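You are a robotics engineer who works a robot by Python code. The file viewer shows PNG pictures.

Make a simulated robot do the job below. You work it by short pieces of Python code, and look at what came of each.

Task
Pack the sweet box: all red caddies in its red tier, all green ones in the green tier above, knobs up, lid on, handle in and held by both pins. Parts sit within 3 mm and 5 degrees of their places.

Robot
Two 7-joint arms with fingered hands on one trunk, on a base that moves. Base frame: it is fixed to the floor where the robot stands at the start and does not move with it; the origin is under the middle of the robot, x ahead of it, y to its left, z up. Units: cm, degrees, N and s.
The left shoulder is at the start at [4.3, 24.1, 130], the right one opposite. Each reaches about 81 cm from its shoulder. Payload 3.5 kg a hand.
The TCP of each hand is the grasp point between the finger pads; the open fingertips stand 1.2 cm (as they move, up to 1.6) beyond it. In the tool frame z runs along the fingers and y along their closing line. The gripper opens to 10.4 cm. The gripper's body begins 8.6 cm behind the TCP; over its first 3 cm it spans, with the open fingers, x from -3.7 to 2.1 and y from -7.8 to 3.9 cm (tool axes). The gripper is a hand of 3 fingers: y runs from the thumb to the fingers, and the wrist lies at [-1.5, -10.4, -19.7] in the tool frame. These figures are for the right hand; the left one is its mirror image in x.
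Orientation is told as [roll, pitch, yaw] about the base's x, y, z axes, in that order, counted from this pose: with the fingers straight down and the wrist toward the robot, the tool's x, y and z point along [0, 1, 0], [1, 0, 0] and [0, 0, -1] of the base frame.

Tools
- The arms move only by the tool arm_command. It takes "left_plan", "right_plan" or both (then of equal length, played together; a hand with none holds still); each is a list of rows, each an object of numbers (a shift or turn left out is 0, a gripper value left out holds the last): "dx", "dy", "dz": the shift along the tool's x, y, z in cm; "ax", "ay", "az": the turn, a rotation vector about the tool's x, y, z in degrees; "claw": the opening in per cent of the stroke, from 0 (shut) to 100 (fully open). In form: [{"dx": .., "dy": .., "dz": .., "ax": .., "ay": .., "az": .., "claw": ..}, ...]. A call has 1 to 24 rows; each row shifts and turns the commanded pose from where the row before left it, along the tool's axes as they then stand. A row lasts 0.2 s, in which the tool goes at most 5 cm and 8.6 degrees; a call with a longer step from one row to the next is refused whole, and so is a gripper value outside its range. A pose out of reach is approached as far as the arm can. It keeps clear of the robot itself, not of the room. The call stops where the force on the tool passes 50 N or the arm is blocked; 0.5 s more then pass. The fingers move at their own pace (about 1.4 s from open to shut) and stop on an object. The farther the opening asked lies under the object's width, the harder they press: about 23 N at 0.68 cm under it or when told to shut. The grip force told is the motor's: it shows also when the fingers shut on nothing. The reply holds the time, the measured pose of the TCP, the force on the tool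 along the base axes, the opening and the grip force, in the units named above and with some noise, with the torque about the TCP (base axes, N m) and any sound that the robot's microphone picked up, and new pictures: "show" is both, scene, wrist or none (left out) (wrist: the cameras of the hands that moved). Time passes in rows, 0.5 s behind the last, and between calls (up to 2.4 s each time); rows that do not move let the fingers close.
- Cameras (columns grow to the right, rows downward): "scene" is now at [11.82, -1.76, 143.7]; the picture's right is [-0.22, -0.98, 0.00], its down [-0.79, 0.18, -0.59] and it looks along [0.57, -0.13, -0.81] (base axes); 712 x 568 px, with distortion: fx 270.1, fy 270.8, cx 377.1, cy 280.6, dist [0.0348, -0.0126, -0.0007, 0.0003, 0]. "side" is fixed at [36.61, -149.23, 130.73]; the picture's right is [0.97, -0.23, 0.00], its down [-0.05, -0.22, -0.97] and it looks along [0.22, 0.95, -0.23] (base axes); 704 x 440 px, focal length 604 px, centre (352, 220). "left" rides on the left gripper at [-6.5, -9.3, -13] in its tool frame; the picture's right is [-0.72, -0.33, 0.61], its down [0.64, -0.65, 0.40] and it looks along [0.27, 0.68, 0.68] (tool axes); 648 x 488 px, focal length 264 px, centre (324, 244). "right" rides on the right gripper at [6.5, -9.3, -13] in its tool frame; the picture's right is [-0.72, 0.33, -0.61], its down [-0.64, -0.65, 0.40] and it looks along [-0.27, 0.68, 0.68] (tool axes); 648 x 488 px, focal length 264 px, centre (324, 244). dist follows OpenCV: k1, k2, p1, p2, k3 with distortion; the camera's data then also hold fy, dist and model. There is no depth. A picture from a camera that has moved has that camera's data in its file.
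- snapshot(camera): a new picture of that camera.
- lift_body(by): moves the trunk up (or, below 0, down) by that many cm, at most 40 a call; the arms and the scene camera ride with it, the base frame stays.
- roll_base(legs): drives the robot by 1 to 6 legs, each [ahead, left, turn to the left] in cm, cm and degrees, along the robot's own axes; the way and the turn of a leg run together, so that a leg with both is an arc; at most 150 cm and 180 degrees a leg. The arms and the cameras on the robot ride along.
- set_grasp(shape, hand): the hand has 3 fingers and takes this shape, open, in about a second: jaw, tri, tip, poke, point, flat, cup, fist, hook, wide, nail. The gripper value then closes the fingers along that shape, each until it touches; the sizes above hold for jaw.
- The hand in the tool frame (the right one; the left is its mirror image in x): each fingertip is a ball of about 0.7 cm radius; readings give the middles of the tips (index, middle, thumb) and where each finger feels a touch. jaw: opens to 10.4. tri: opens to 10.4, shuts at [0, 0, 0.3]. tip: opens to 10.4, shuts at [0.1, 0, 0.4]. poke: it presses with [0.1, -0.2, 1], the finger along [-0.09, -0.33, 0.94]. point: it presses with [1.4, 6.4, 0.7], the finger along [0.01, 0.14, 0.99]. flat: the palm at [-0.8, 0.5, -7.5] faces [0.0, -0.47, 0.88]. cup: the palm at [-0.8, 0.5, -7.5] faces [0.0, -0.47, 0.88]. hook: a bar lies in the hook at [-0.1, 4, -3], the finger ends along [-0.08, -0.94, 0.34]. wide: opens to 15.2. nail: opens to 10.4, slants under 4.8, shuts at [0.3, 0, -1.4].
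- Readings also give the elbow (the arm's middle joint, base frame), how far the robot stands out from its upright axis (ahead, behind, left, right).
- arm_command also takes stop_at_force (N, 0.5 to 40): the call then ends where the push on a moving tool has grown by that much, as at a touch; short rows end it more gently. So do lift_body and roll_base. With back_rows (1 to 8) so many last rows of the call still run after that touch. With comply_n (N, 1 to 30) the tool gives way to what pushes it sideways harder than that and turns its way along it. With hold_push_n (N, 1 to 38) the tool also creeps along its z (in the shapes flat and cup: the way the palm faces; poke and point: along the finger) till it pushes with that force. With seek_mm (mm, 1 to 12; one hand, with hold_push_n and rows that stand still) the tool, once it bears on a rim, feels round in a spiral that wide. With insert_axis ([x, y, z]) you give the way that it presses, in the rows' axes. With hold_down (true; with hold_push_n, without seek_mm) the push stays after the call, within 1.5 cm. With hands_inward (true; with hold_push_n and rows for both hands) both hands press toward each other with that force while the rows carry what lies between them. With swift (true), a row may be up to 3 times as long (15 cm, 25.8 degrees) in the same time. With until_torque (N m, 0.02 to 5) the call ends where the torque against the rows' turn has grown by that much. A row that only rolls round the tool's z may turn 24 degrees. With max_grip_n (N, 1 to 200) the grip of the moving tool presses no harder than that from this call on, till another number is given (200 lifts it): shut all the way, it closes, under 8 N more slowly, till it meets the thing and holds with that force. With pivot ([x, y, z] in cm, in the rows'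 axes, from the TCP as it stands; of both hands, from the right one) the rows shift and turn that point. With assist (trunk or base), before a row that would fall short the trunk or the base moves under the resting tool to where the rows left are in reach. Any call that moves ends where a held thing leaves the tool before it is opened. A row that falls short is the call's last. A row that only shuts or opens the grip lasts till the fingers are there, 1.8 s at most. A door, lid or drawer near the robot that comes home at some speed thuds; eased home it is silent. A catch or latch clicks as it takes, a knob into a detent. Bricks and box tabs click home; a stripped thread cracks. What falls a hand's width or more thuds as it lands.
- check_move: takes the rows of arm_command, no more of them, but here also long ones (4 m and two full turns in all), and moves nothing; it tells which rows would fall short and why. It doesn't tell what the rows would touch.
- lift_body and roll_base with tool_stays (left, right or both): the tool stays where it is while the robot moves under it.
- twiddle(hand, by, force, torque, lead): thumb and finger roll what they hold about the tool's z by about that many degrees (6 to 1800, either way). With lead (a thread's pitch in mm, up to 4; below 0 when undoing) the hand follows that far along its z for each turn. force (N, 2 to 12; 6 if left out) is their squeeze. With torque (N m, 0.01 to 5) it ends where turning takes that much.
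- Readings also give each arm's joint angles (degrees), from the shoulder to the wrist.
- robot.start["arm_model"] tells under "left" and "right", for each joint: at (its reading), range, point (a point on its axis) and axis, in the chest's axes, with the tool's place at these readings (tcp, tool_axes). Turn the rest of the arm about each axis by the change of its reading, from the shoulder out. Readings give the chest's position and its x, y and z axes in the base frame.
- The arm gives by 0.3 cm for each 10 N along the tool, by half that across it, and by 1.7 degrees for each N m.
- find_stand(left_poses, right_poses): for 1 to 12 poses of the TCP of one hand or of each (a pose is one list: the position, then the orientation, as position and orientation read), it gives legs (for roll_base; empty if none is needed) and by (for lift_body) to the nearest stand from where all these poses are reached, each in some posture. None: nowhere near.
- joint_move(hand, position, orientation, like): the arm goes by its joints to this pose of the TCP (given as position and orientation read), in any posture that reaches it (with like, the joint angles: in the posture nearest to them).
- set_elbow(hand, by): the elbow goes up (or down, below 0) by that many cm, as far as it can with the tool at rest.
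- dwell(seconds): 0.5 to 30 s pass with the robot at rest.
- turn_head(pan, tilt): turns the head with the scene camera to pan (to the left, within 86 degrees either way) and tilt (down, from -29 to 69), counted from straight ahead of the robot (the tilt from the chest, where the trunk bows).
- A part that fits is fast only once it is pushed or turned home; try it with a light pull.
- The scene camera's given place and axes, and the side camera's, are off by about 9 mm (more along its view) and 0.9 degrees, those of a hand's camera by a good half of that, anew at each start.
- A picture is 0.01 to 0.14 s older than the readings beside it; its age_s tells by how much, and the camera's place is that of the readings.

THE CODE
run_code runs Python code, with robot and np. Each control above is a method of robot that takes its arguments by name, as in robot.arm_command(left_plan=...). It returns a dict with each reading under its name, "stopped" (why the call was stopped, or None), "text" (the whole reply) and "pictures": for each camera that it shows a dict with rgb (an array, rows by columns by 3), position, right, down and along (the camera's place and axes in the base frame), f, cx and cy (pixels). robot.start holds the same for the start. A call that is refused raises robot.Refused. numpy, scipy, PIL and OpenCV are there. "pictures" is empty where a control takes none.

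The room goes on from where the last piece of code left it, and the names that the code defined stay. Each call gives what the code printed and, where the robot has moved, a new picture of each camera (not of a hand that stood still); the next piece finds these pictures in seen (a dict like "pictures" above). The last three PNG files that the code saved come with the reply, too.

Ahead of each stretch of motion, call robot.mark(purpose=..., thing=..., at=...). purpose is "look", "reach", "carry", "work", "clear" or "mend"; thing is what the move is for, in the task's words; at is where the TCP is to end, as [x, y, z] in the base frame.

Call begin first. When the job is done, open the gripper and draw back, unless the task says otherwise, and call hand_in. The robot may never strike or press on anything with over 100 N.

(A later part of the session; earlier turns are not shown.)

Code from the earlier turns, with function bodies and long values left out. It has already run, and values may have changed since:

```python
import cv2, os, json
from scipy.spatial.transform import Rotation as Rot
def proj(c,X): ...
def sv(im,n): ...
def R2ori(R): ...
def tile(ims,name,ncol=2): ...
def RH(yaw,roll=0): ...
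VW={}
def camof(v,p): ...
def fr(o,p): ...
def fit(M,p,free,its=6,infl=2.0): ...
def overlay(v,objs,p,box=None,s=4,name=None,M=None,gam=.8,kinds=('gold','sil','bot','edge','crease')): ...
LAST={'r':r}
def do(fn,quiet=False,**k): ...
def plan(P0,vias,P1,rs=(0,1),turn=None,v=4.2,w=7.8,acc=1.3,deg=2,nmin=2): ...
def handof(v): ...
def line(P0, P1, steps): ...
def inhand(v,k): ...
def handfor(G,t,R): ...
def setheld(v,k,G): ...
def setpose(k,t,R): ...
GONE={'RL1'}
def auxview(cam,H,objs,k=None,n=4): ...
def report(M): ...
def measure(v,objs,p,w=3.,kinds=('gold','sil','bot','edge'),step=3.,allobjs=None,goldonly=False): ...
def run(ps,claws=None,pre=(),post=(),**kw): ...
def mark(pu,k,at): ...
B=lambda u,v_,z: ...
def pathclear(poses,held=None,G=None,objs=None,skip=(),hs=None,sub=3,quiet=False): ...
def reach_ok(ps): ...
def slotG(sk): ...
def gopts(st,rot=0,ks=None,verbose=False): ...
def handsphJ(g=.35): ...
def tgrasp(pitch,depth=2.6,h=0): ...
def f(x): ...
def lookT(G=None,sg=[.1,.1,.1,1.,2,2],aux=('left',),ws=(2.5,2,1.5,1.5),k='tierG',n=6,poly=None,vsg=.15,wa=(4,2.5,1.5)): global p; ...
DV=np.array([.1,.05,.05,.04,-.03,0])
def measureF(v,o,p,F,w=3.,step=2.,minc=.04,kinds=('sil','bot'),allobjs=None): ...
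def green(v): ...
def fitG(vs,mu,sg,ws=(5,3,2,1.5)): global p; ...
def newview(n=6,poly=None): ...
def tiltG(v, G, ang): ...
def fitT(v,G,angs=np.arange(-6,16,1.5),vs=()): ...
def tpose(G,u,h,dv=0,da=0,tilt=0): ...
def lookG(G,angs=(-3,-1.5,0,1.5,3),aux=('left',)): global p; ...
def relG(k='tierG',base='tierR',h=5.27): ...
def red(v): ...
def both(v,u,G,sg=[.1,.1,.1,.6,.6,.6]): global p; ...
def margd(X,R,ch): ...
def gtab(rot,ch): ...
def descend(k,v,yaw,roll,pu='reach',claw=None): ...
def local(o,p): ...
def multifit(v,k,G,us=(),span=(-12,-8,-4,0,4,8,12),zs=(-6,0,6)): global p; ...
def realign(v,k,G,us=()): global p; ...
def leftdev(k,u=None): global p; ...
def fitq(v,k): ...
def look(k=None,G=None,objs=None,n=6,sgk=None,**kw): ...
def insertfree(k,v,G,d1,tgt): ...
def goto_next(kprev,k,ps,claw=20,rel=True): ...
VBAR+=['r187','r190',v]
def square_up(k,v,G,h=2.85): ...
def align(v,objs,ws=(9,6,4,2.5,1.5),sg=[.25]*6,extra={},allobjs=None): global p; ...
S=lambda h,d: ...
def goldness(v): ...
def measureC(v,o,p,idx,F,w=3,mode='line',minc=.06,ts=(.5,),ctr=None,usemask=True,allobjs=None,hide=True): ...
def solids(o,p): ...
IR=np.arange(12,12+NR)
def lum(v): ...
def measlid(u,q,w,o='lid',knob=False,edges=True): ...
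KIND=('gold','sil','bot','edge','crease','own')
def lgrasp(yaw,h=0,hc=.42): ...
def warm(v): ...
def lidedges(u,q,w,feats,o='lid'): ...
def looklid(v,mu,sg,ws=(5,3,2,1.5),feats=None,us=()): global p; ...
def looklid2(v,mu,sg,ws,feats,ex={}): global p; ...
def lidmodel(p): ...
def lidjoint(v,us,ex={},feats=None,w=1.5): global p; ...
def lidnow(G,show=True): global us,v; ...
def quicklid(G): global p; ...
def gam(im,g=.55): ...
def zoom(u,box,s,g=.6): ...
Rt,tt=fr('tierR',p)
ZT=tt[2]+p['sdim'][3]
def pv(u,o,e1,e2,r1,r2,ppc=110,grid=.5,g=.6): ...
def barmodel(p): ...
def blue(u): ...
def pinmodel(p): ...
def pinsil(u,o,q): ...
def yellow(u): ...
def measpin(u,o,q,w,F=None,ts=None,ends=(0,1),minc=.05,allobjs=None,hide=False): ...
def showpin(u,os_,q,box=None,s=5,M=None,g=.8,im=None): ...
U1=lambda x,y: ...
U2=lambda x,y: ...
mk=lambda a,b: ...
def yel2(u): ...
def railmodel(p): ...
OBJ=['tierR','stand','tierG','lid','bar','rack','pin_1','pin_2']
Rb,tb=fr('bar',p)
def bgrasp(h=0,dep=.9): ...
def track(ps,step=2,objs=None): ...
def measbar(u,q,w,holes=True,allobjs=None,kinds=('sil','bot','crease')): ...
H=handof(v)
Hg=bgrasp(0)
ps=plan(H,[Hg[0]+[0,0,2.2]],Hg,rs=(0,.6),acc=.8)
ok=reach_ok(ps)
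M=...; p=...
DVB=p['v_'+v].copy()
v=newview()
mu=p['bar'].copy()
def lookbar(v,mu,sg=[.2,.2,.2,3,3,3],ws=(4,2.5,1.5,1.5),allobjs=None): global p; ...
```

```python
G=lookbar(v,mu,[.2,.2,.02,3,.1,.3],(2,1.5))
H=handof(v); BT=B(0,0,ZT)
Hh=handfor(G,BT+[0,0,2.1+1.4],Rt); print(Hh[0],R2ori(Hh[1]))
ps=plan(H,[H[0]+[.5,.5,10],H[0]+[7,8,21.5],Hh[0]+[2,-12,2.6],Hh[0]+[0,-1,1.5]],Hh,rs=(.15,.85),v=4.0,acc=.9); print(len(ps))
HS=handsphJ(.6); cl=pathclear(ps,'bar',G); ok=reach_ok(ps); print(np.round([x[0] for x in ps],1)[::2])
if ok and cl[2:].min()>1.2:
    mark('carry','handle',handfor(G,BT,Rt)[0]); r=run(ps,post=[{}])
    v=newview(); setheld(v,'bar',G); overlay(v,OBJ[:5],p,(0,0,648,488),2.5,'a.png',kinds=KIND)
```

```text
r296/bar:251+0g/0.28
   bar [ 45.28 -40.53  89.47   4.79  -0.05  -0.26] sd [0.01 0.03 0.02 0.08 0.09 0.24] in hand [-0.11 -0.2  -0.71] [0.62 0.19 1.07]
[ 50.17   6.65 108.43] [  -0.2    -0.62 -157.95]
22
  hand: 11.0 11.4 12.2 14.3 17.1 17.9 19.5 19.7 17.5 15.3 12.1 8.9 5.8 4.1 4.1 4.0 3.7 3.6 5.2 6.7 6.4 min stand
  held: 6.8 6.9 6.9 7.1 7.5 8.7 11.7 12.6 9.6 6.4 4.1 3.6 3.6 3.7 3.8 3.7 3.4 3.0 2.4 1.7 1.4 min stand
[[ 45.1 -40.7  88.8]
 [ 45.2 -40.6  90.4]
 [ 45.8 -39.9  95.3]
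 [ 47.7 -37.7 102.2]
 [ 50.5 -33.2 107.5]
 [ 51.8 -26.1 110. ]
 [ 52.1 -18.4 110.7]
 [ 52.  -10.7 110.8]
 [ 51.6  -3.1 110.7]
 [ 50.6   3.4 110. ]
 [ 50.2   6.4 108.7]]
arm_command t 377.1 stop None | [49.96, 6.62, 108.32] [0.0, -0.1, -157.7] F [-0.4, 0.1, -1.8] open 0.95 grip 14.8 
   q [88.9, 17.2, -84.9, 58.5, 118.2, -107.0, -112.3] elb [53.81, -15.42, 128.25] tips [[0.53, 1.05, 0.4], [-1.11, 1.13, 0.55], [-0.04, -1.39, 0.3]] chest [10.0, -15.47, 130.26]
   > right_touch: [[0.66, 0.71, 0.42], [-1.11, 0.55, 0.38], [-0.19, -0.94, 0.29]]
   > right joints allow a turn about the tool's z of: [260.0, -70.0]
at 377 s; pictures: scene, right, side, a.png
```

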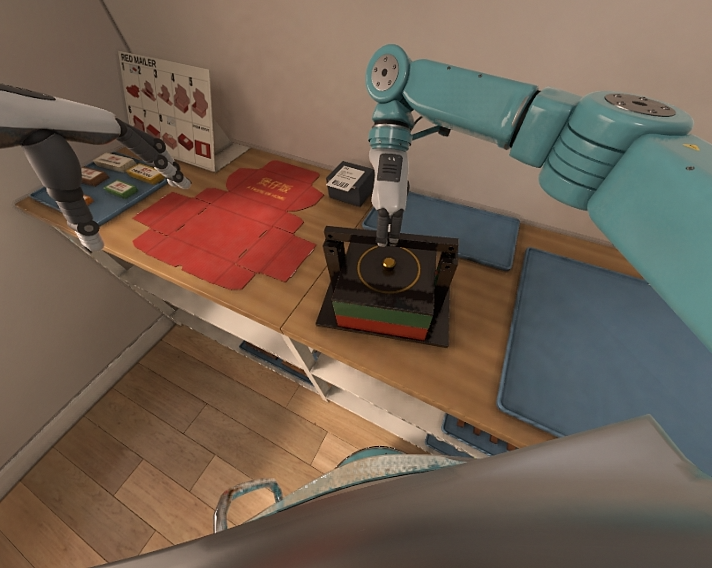

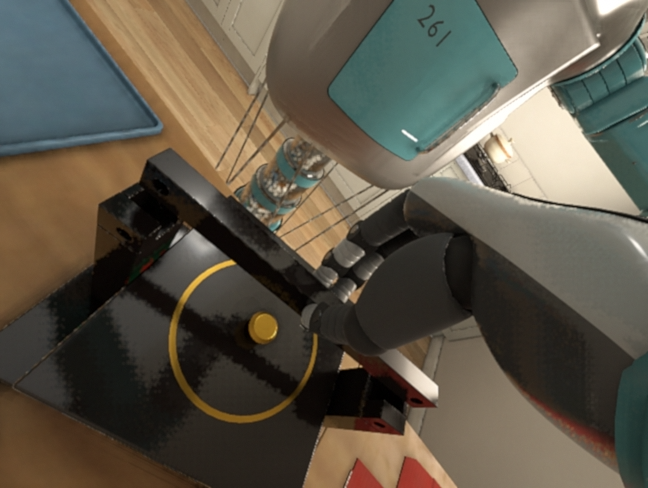

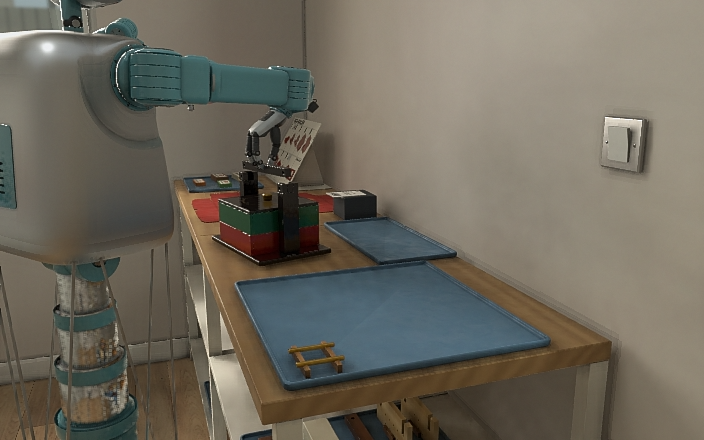

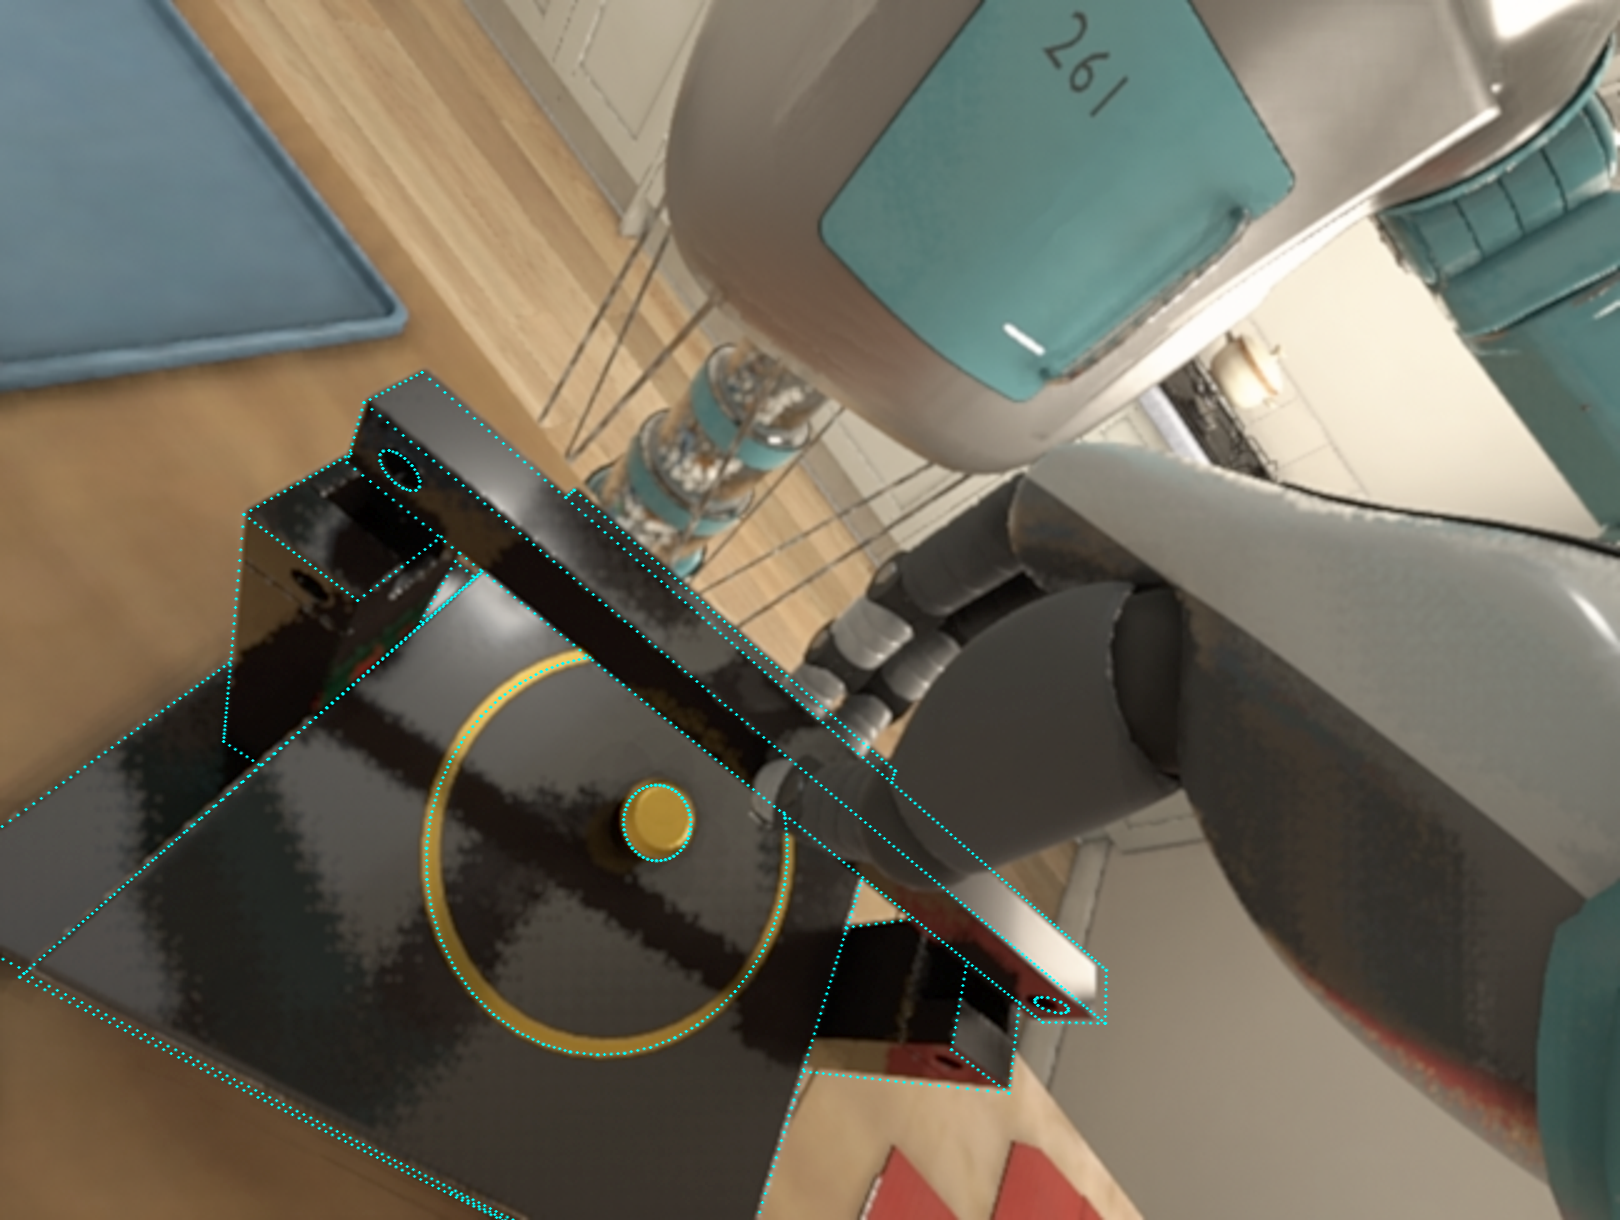

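```python
OBJ=['tierR','stand','tierG','lid','bar']; BOXO=['tierR','stand','tierG']
H=handof(v); HS=handsphJ(.6); us=[auxview(c,H,OBJ,'bar',n=8) for c in ('left','scene','side')]
def relB(q=None):
    q=q or p; R,t=fr('bar',q); e=[Rt.T@(t+R@[0,s*11.1,-1.05]-B(0,s*11.1,ZT-1.05)) for s in (1,-1)]; Q=Rt.T@R
    return 'L end %s  R end %s  yaw %.2f roll %.2f'%(np.round(e[0],2),np.round(e[1],2),np.degrees(np.arctan2(Q[1,0],Q[0,0])),np.degrees(Q[0,2]))
def boxmeas(u,w):
    M=measure(u,BOXO,p,w,kinds=('sil','bot','crease') if VW[u].cam!='right' else ('sil',),allobjs=OBJ)+measure(u,['lid'],p,w,kinds=('sil',),allobjs=OBJ)
    if VW[u].cam!='side': M+=measureC(u,'lid',p,IR,goldness(u),w)
    return M
def barjoint(v,us,ws=(2.5,1.5,1.5),sg=[.2,.2,.2,2,2,2],ex={},quiet=False):
    global p
    mu=p['bar'].copy()
    for w in ws:
        M=[];fv={}
        for u in [v,*us]:
            M+=boxmeas(u,w)+measure(u,['bar'],p,w,kinds=('sil','bot','crease'),allobjs=OBJ); fv['v_'+u]=(DV if u==v else np.zeros(6),[.15]*6)
        p,SD=fit(M,p,{'bar':(mu,sg),**fv,**ex})
    if not quiet: report(M)
    G=inhand(v,'bar'); print('   bar sd',SD['bar'],'in hand',G[0],Rot.from_matrix(G[1]@RH(180)).as_rotvec(degrees=True),'dv',p['v_'+v],'\n  ',relB()); return G,M
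G,M=barjoint(v,us)
def showM(u,M,box,s,objs=None,g=.65):
    im=overlay(u,objs or OBJ,p,box,s,kinds=('sil','bot','crease'),gam=g)
    for m in M:
        if m['v']==u:
            for x in (m['uv']-box[:2])*s-.5: cv2.circle(im,(int(x[0]*16),int(x[1]*16)),14,(255,0,0),-1,cv2.LINE_AA,4)
    return im
def boxof(u,X,m=8): uv=proj(camof(u,p),np.array(X)); Hh,Ww=VW[u].mask.shape; return (*np.clip(uv.min(0)-m,0,[Ww,Hh]).astype(int),*np.clip(uv.max(0)+m,0,[Ww,Hh]).astype(int))
TOPX=[B(a,b,z) for a in (-2.2,2.2) for b in (-13,13) for z in (103,109.5)]
tile([showM(v,M,(85,135,225,275),6),showM(v,M,(320,340,460,450),6)],'a.png',2)
sv(showM(us[0],M,boxof(us[0],TOPX),6),'b.png'); tile([showM(us[1],M,boxof(us[1],TOPX),9),showM(us[2],M,boxof(us[2],TOPX),10)],'c.png',1)
```

```text
r297/stand:150+0g/0.27 r297/tierG:83+0g/0.56 r297/lid:193+0g/0.37 r297/lid:0+30g/0.24 r297/bar:249+0g/0.25 lx298/tierR:137+0g/0.22 lx298/stand:295+0g/0.24 lx298/tierG:97+0g/0.29 lx298/lid:55+0g/0.23 lx298/lid:0+36g/0.11 lx298/bar:137+0g/0.18 sx299/tierR:60+0g/0.22 sx299/stand:139+0g/0.14 sx299/tierG:49+0g/0.21 sx299/lid:35+0g/0.38 sx299/lid:0+38g/0.08 sx299/bar:103+0g/0.21 sx300/tierR:56+0g/0.34 sx300/stand:131+0g/0.41 sx300/tierG:48+0g/0.29 sx300/lid:23+0g/0.24 sx300/bar:13+0g/0.32
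   bar sd [0.02 0.02 0.02 0.07 0.17 0.36] in hand [-0.14 -0.1  -0.56] [2.58 1.47 0.79] dv [ 0.12  0.1   0.03 -0.11 -0.21 -0.02] 
   L end [-0.43  0.12  3.03]  R end [-0.15  0.13  3.61]  yaw 0.78 roll -2.40
at 377 s; pictures: a.png, b.png, c.png
```

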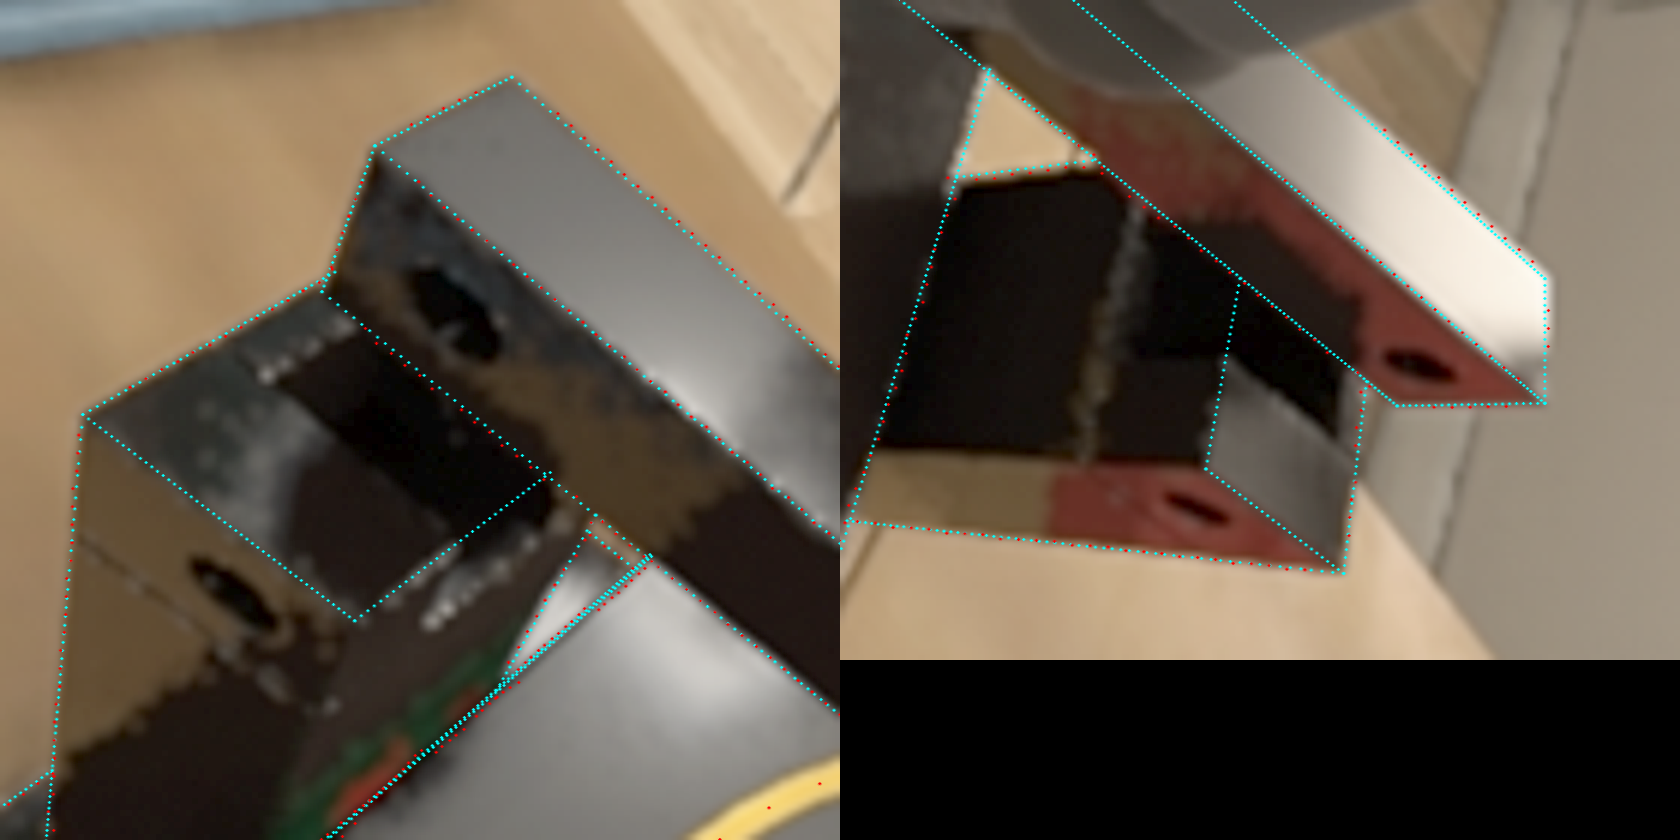

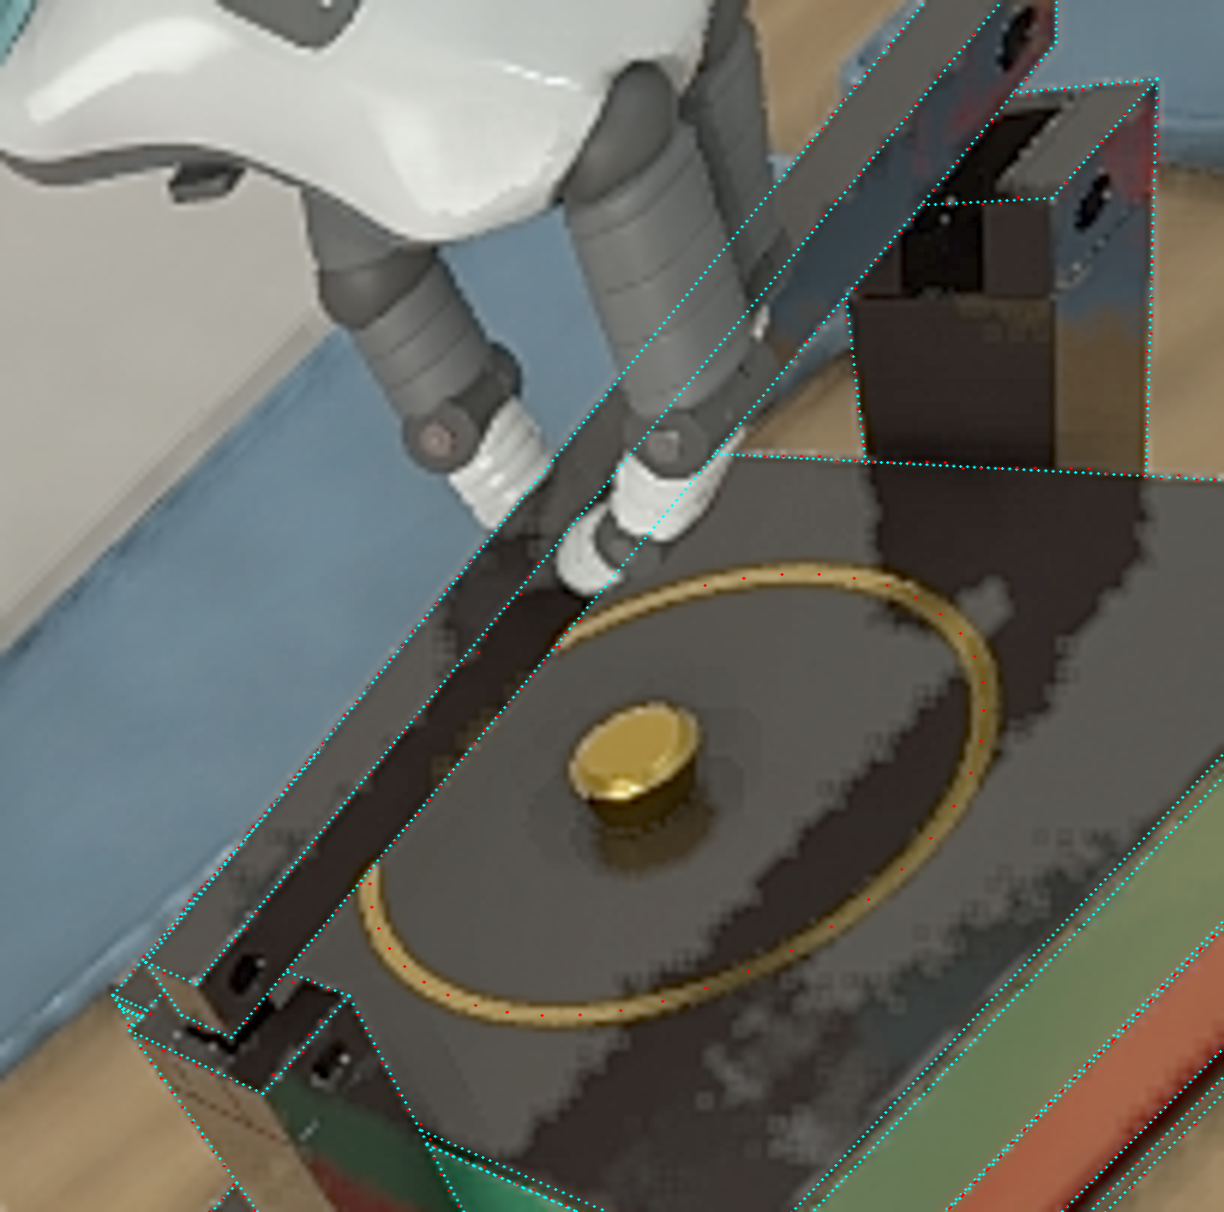

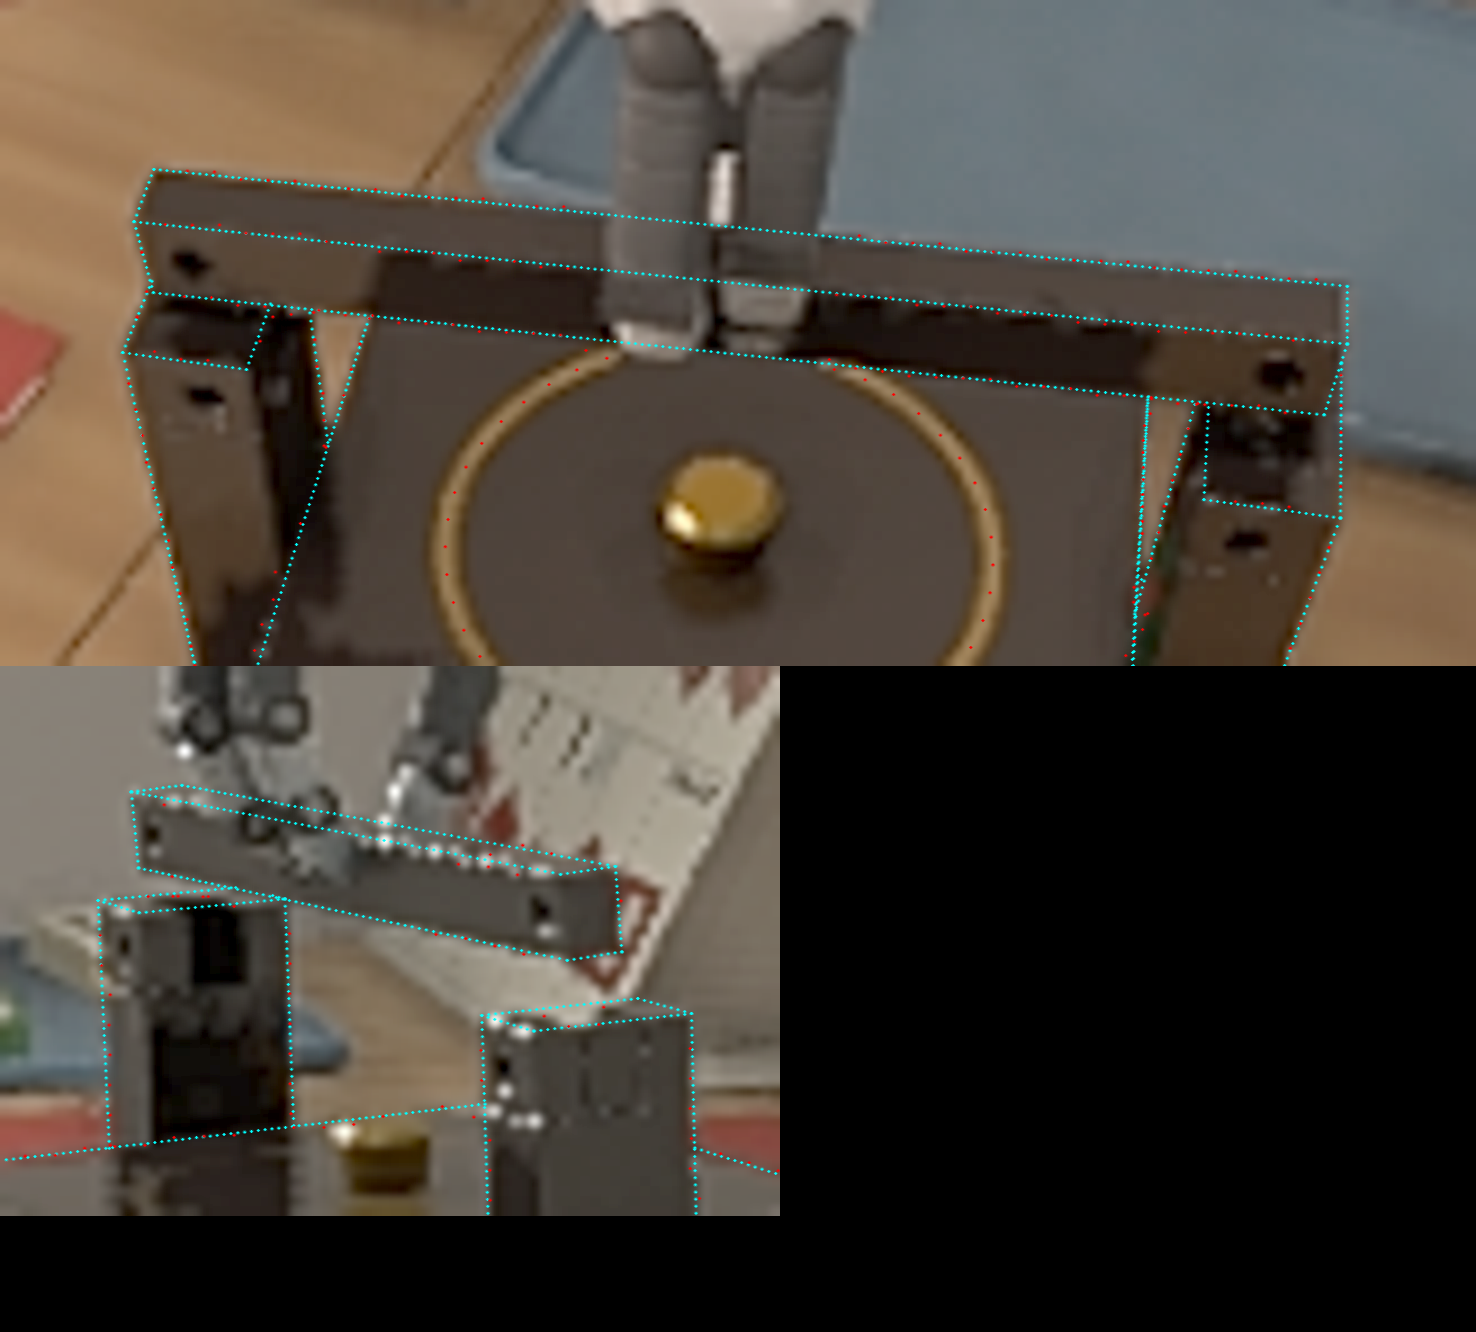

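```python
H=handof(v); Ha=handfor(G,BT+[0,0,2.45],Rt)
r=run(line(H,Ha,[0,.35,.75,1]),post=[{}])
def barnow(G,show=True,ws=(2.5,1.5,1.5),sg=[.2,.2,.2,2,2,2]):
    global v,us,M
    v=newview(); setheld(v,'bar',G); H=handof(v); us=[auxview(c,H,OBJ,'bar',n=8) for c in ('left','scene','side')]
    G,M=barjoint(v,us,ws,sg,quiet=True)
    if show:
        tile([showM(v,M,(85,125,225,265),6),showM(v,M,(320,340,460,450),6)],'a.png',2)
        tile([showM(us[1],M,boxof(us[1],TOPX),9),showM(us[2],M,boxof(us[2],TOPX),10)],'c.png',1)
    return G
G=barnow(G)
```

```text
arm_command t 378.4 stop None | [50.28, 6.56, 107.35] [-1.5, -2.5, -158.3] F [0.3, -0.1, -0.3] open 0.95 grip 15.1 
   q [87.3, 17.2, -84.1, 55.6, 118.9, -107.3, -114.8] elb [53.31, -15.54, 126.86] tips [[0.53, 1.05, 0.4], [-1.11, 1.13, 0.55], [-0.04, -1.39, 0.3]] chest [10.0, -15.47, 130.26]
   > right_touch: [[0.59, 0.77, 0.42], [-1.1, 0.61, 0.39], [-0.15, -0.93, 0.35]]
   > right joints allow a turn about the tool's z of: [270.0, -60.0]
   bar sd [0.02 0.02 0.02 0.07 0.17 0.37] in hand [-0.12 -0.09 -0.54] [2.92 1.4  0.88] dv [ 0.13  0.17  0.1   0.27 -0.25  0.02] 
   L end [-0.04  0.04  2.41]  R end [-0.02  0.04  2.43]  yaw 0.04 roll -0.23
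at 378 s; pictures: scene, right, side, a.png, c.png
```

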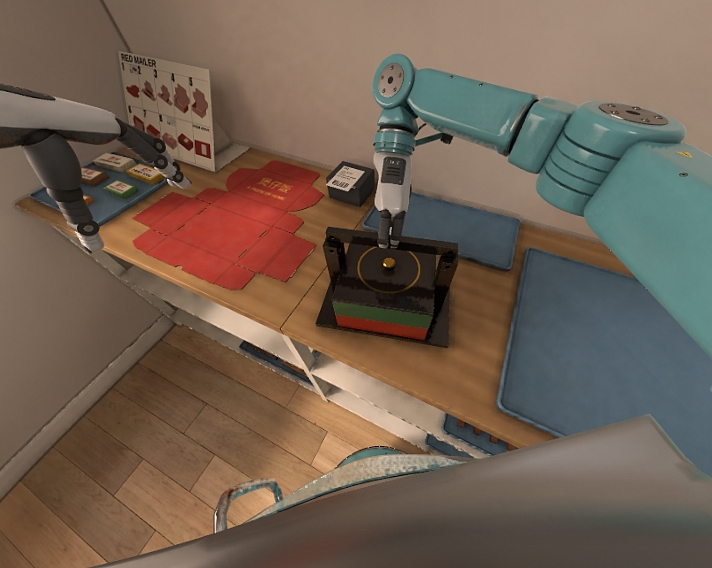

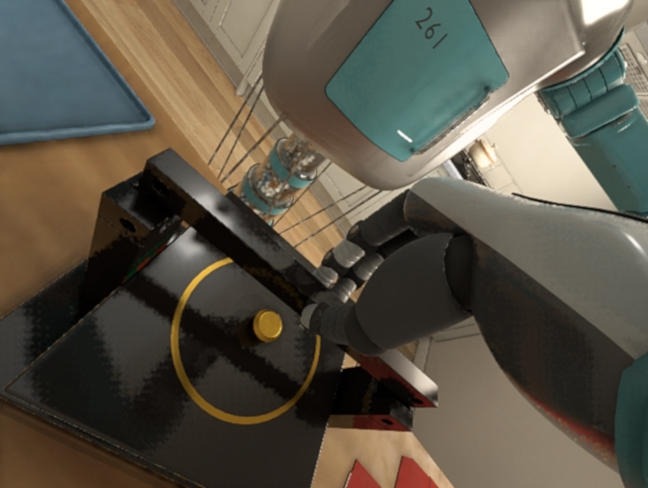

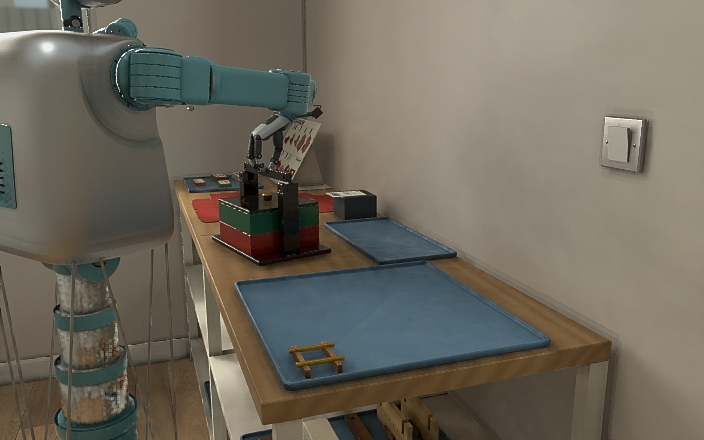

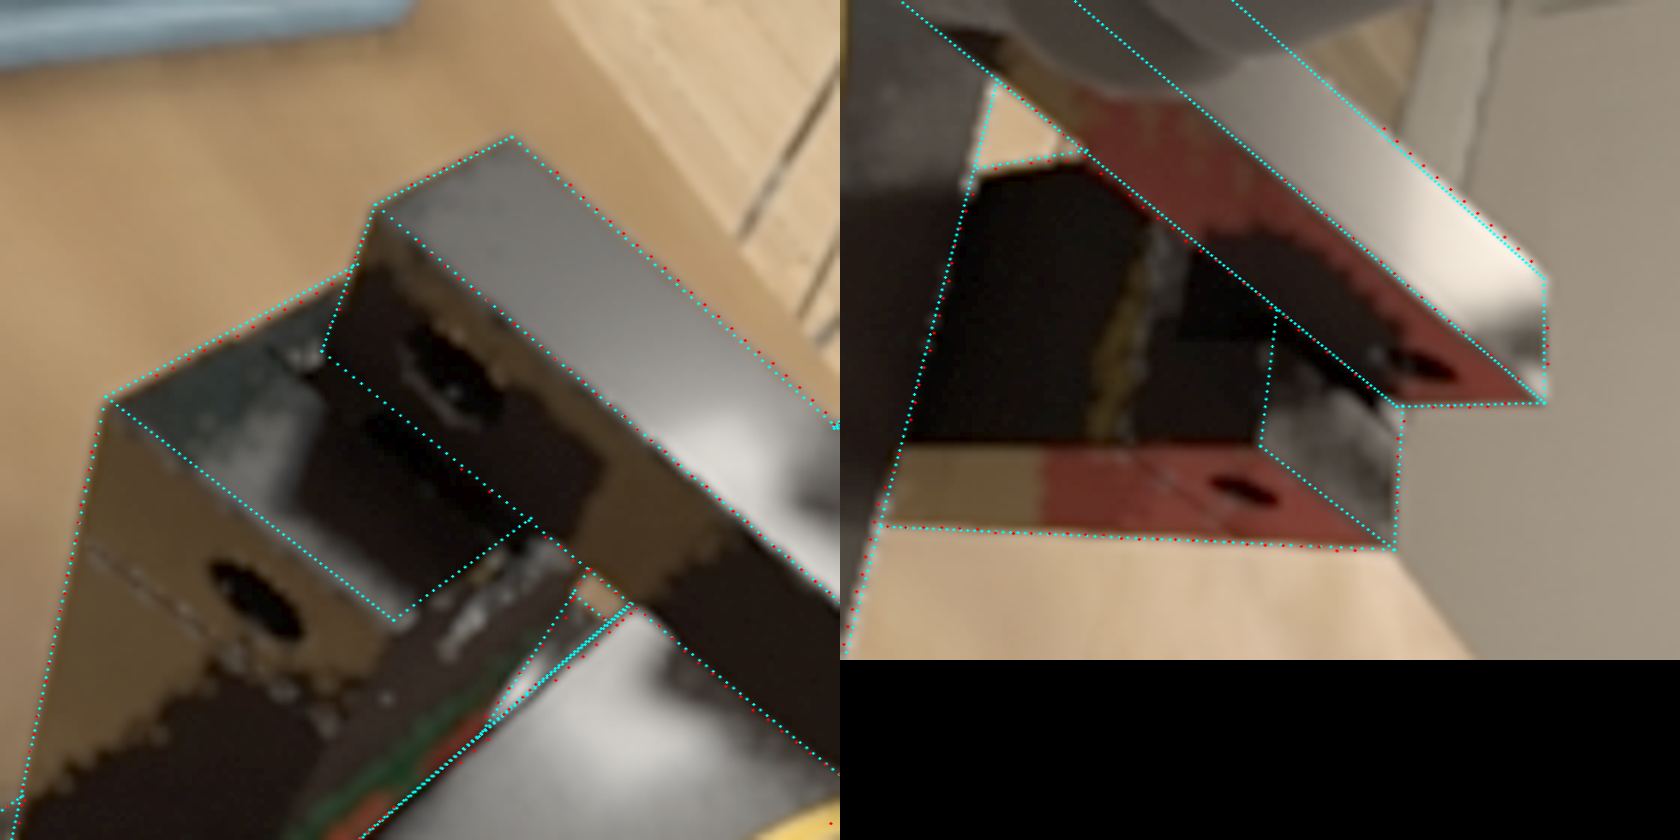

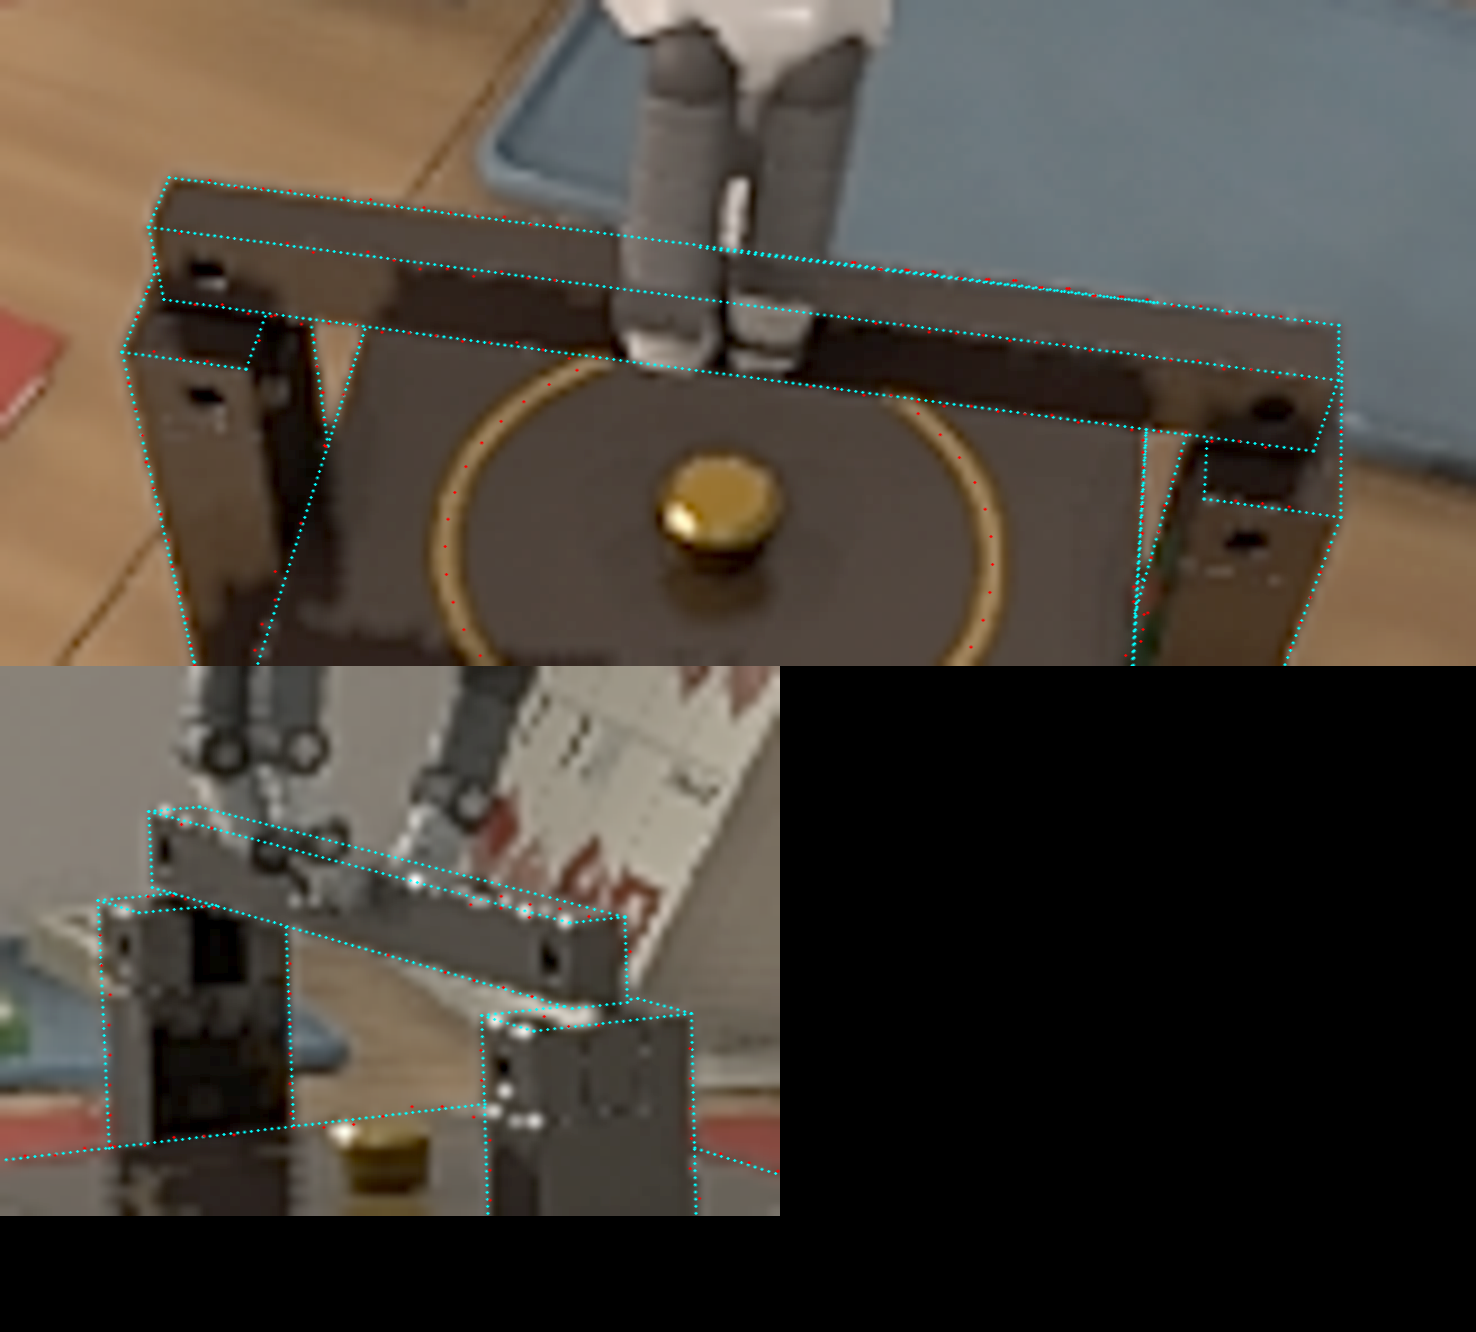

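```python
VB2=[v]; H=handof(v); Ha=handfor(G,BT+[0,0,2.2],Rt); Hb=handfor(G,BT+[0,0,.08],Rt)
r=run([H,Ha]+line(Ha,Hb,[.15,.35,.6,.85,1]),stop_at_force=3)
G=barnow(G)
```

```text
arm_command t 380.0 stop None | [50.27, 6.57, 105.21] [-1.5, -3.1, -158.3] F [0.3, -1.1, -1.4] open 0.99 grip 15.1 
   q [84.9, 16.4, -84.4, 53.6, 117.3, -106.3, -116.9] elb [53.22, -15.14, 126.08] tips [[0.53, 1.05, 0.4], [-1.0, 1.08, 0.37], [0.03, -1.37, 0.34]] chest [10.01, -15.47, 130.26]
   > right_touch: [[0.61, 0.63, 0.33], [-1.05, 0.55, 0.45], [0.0, -0.99, 0.3]]
   > right joints allow a turn about the tool's z of: [270.0, -60.0]
   bar sd [0.02 0.03 0.02 0.09 0.18 0.39] in hand [ 0.01 -0.12 -0.55] [2.4  0.64 1.05] dv [ 0.22  0.11  0.11  0.31 -0.28 -0.04] 
   L end [ 0.02 -0.1   0.19]  R end [ 0.01 -0.1  -0.  ]  yaw -0.01 roll 0.73
at 380 s; pictures: scene, right, side, a.png, c.png
```

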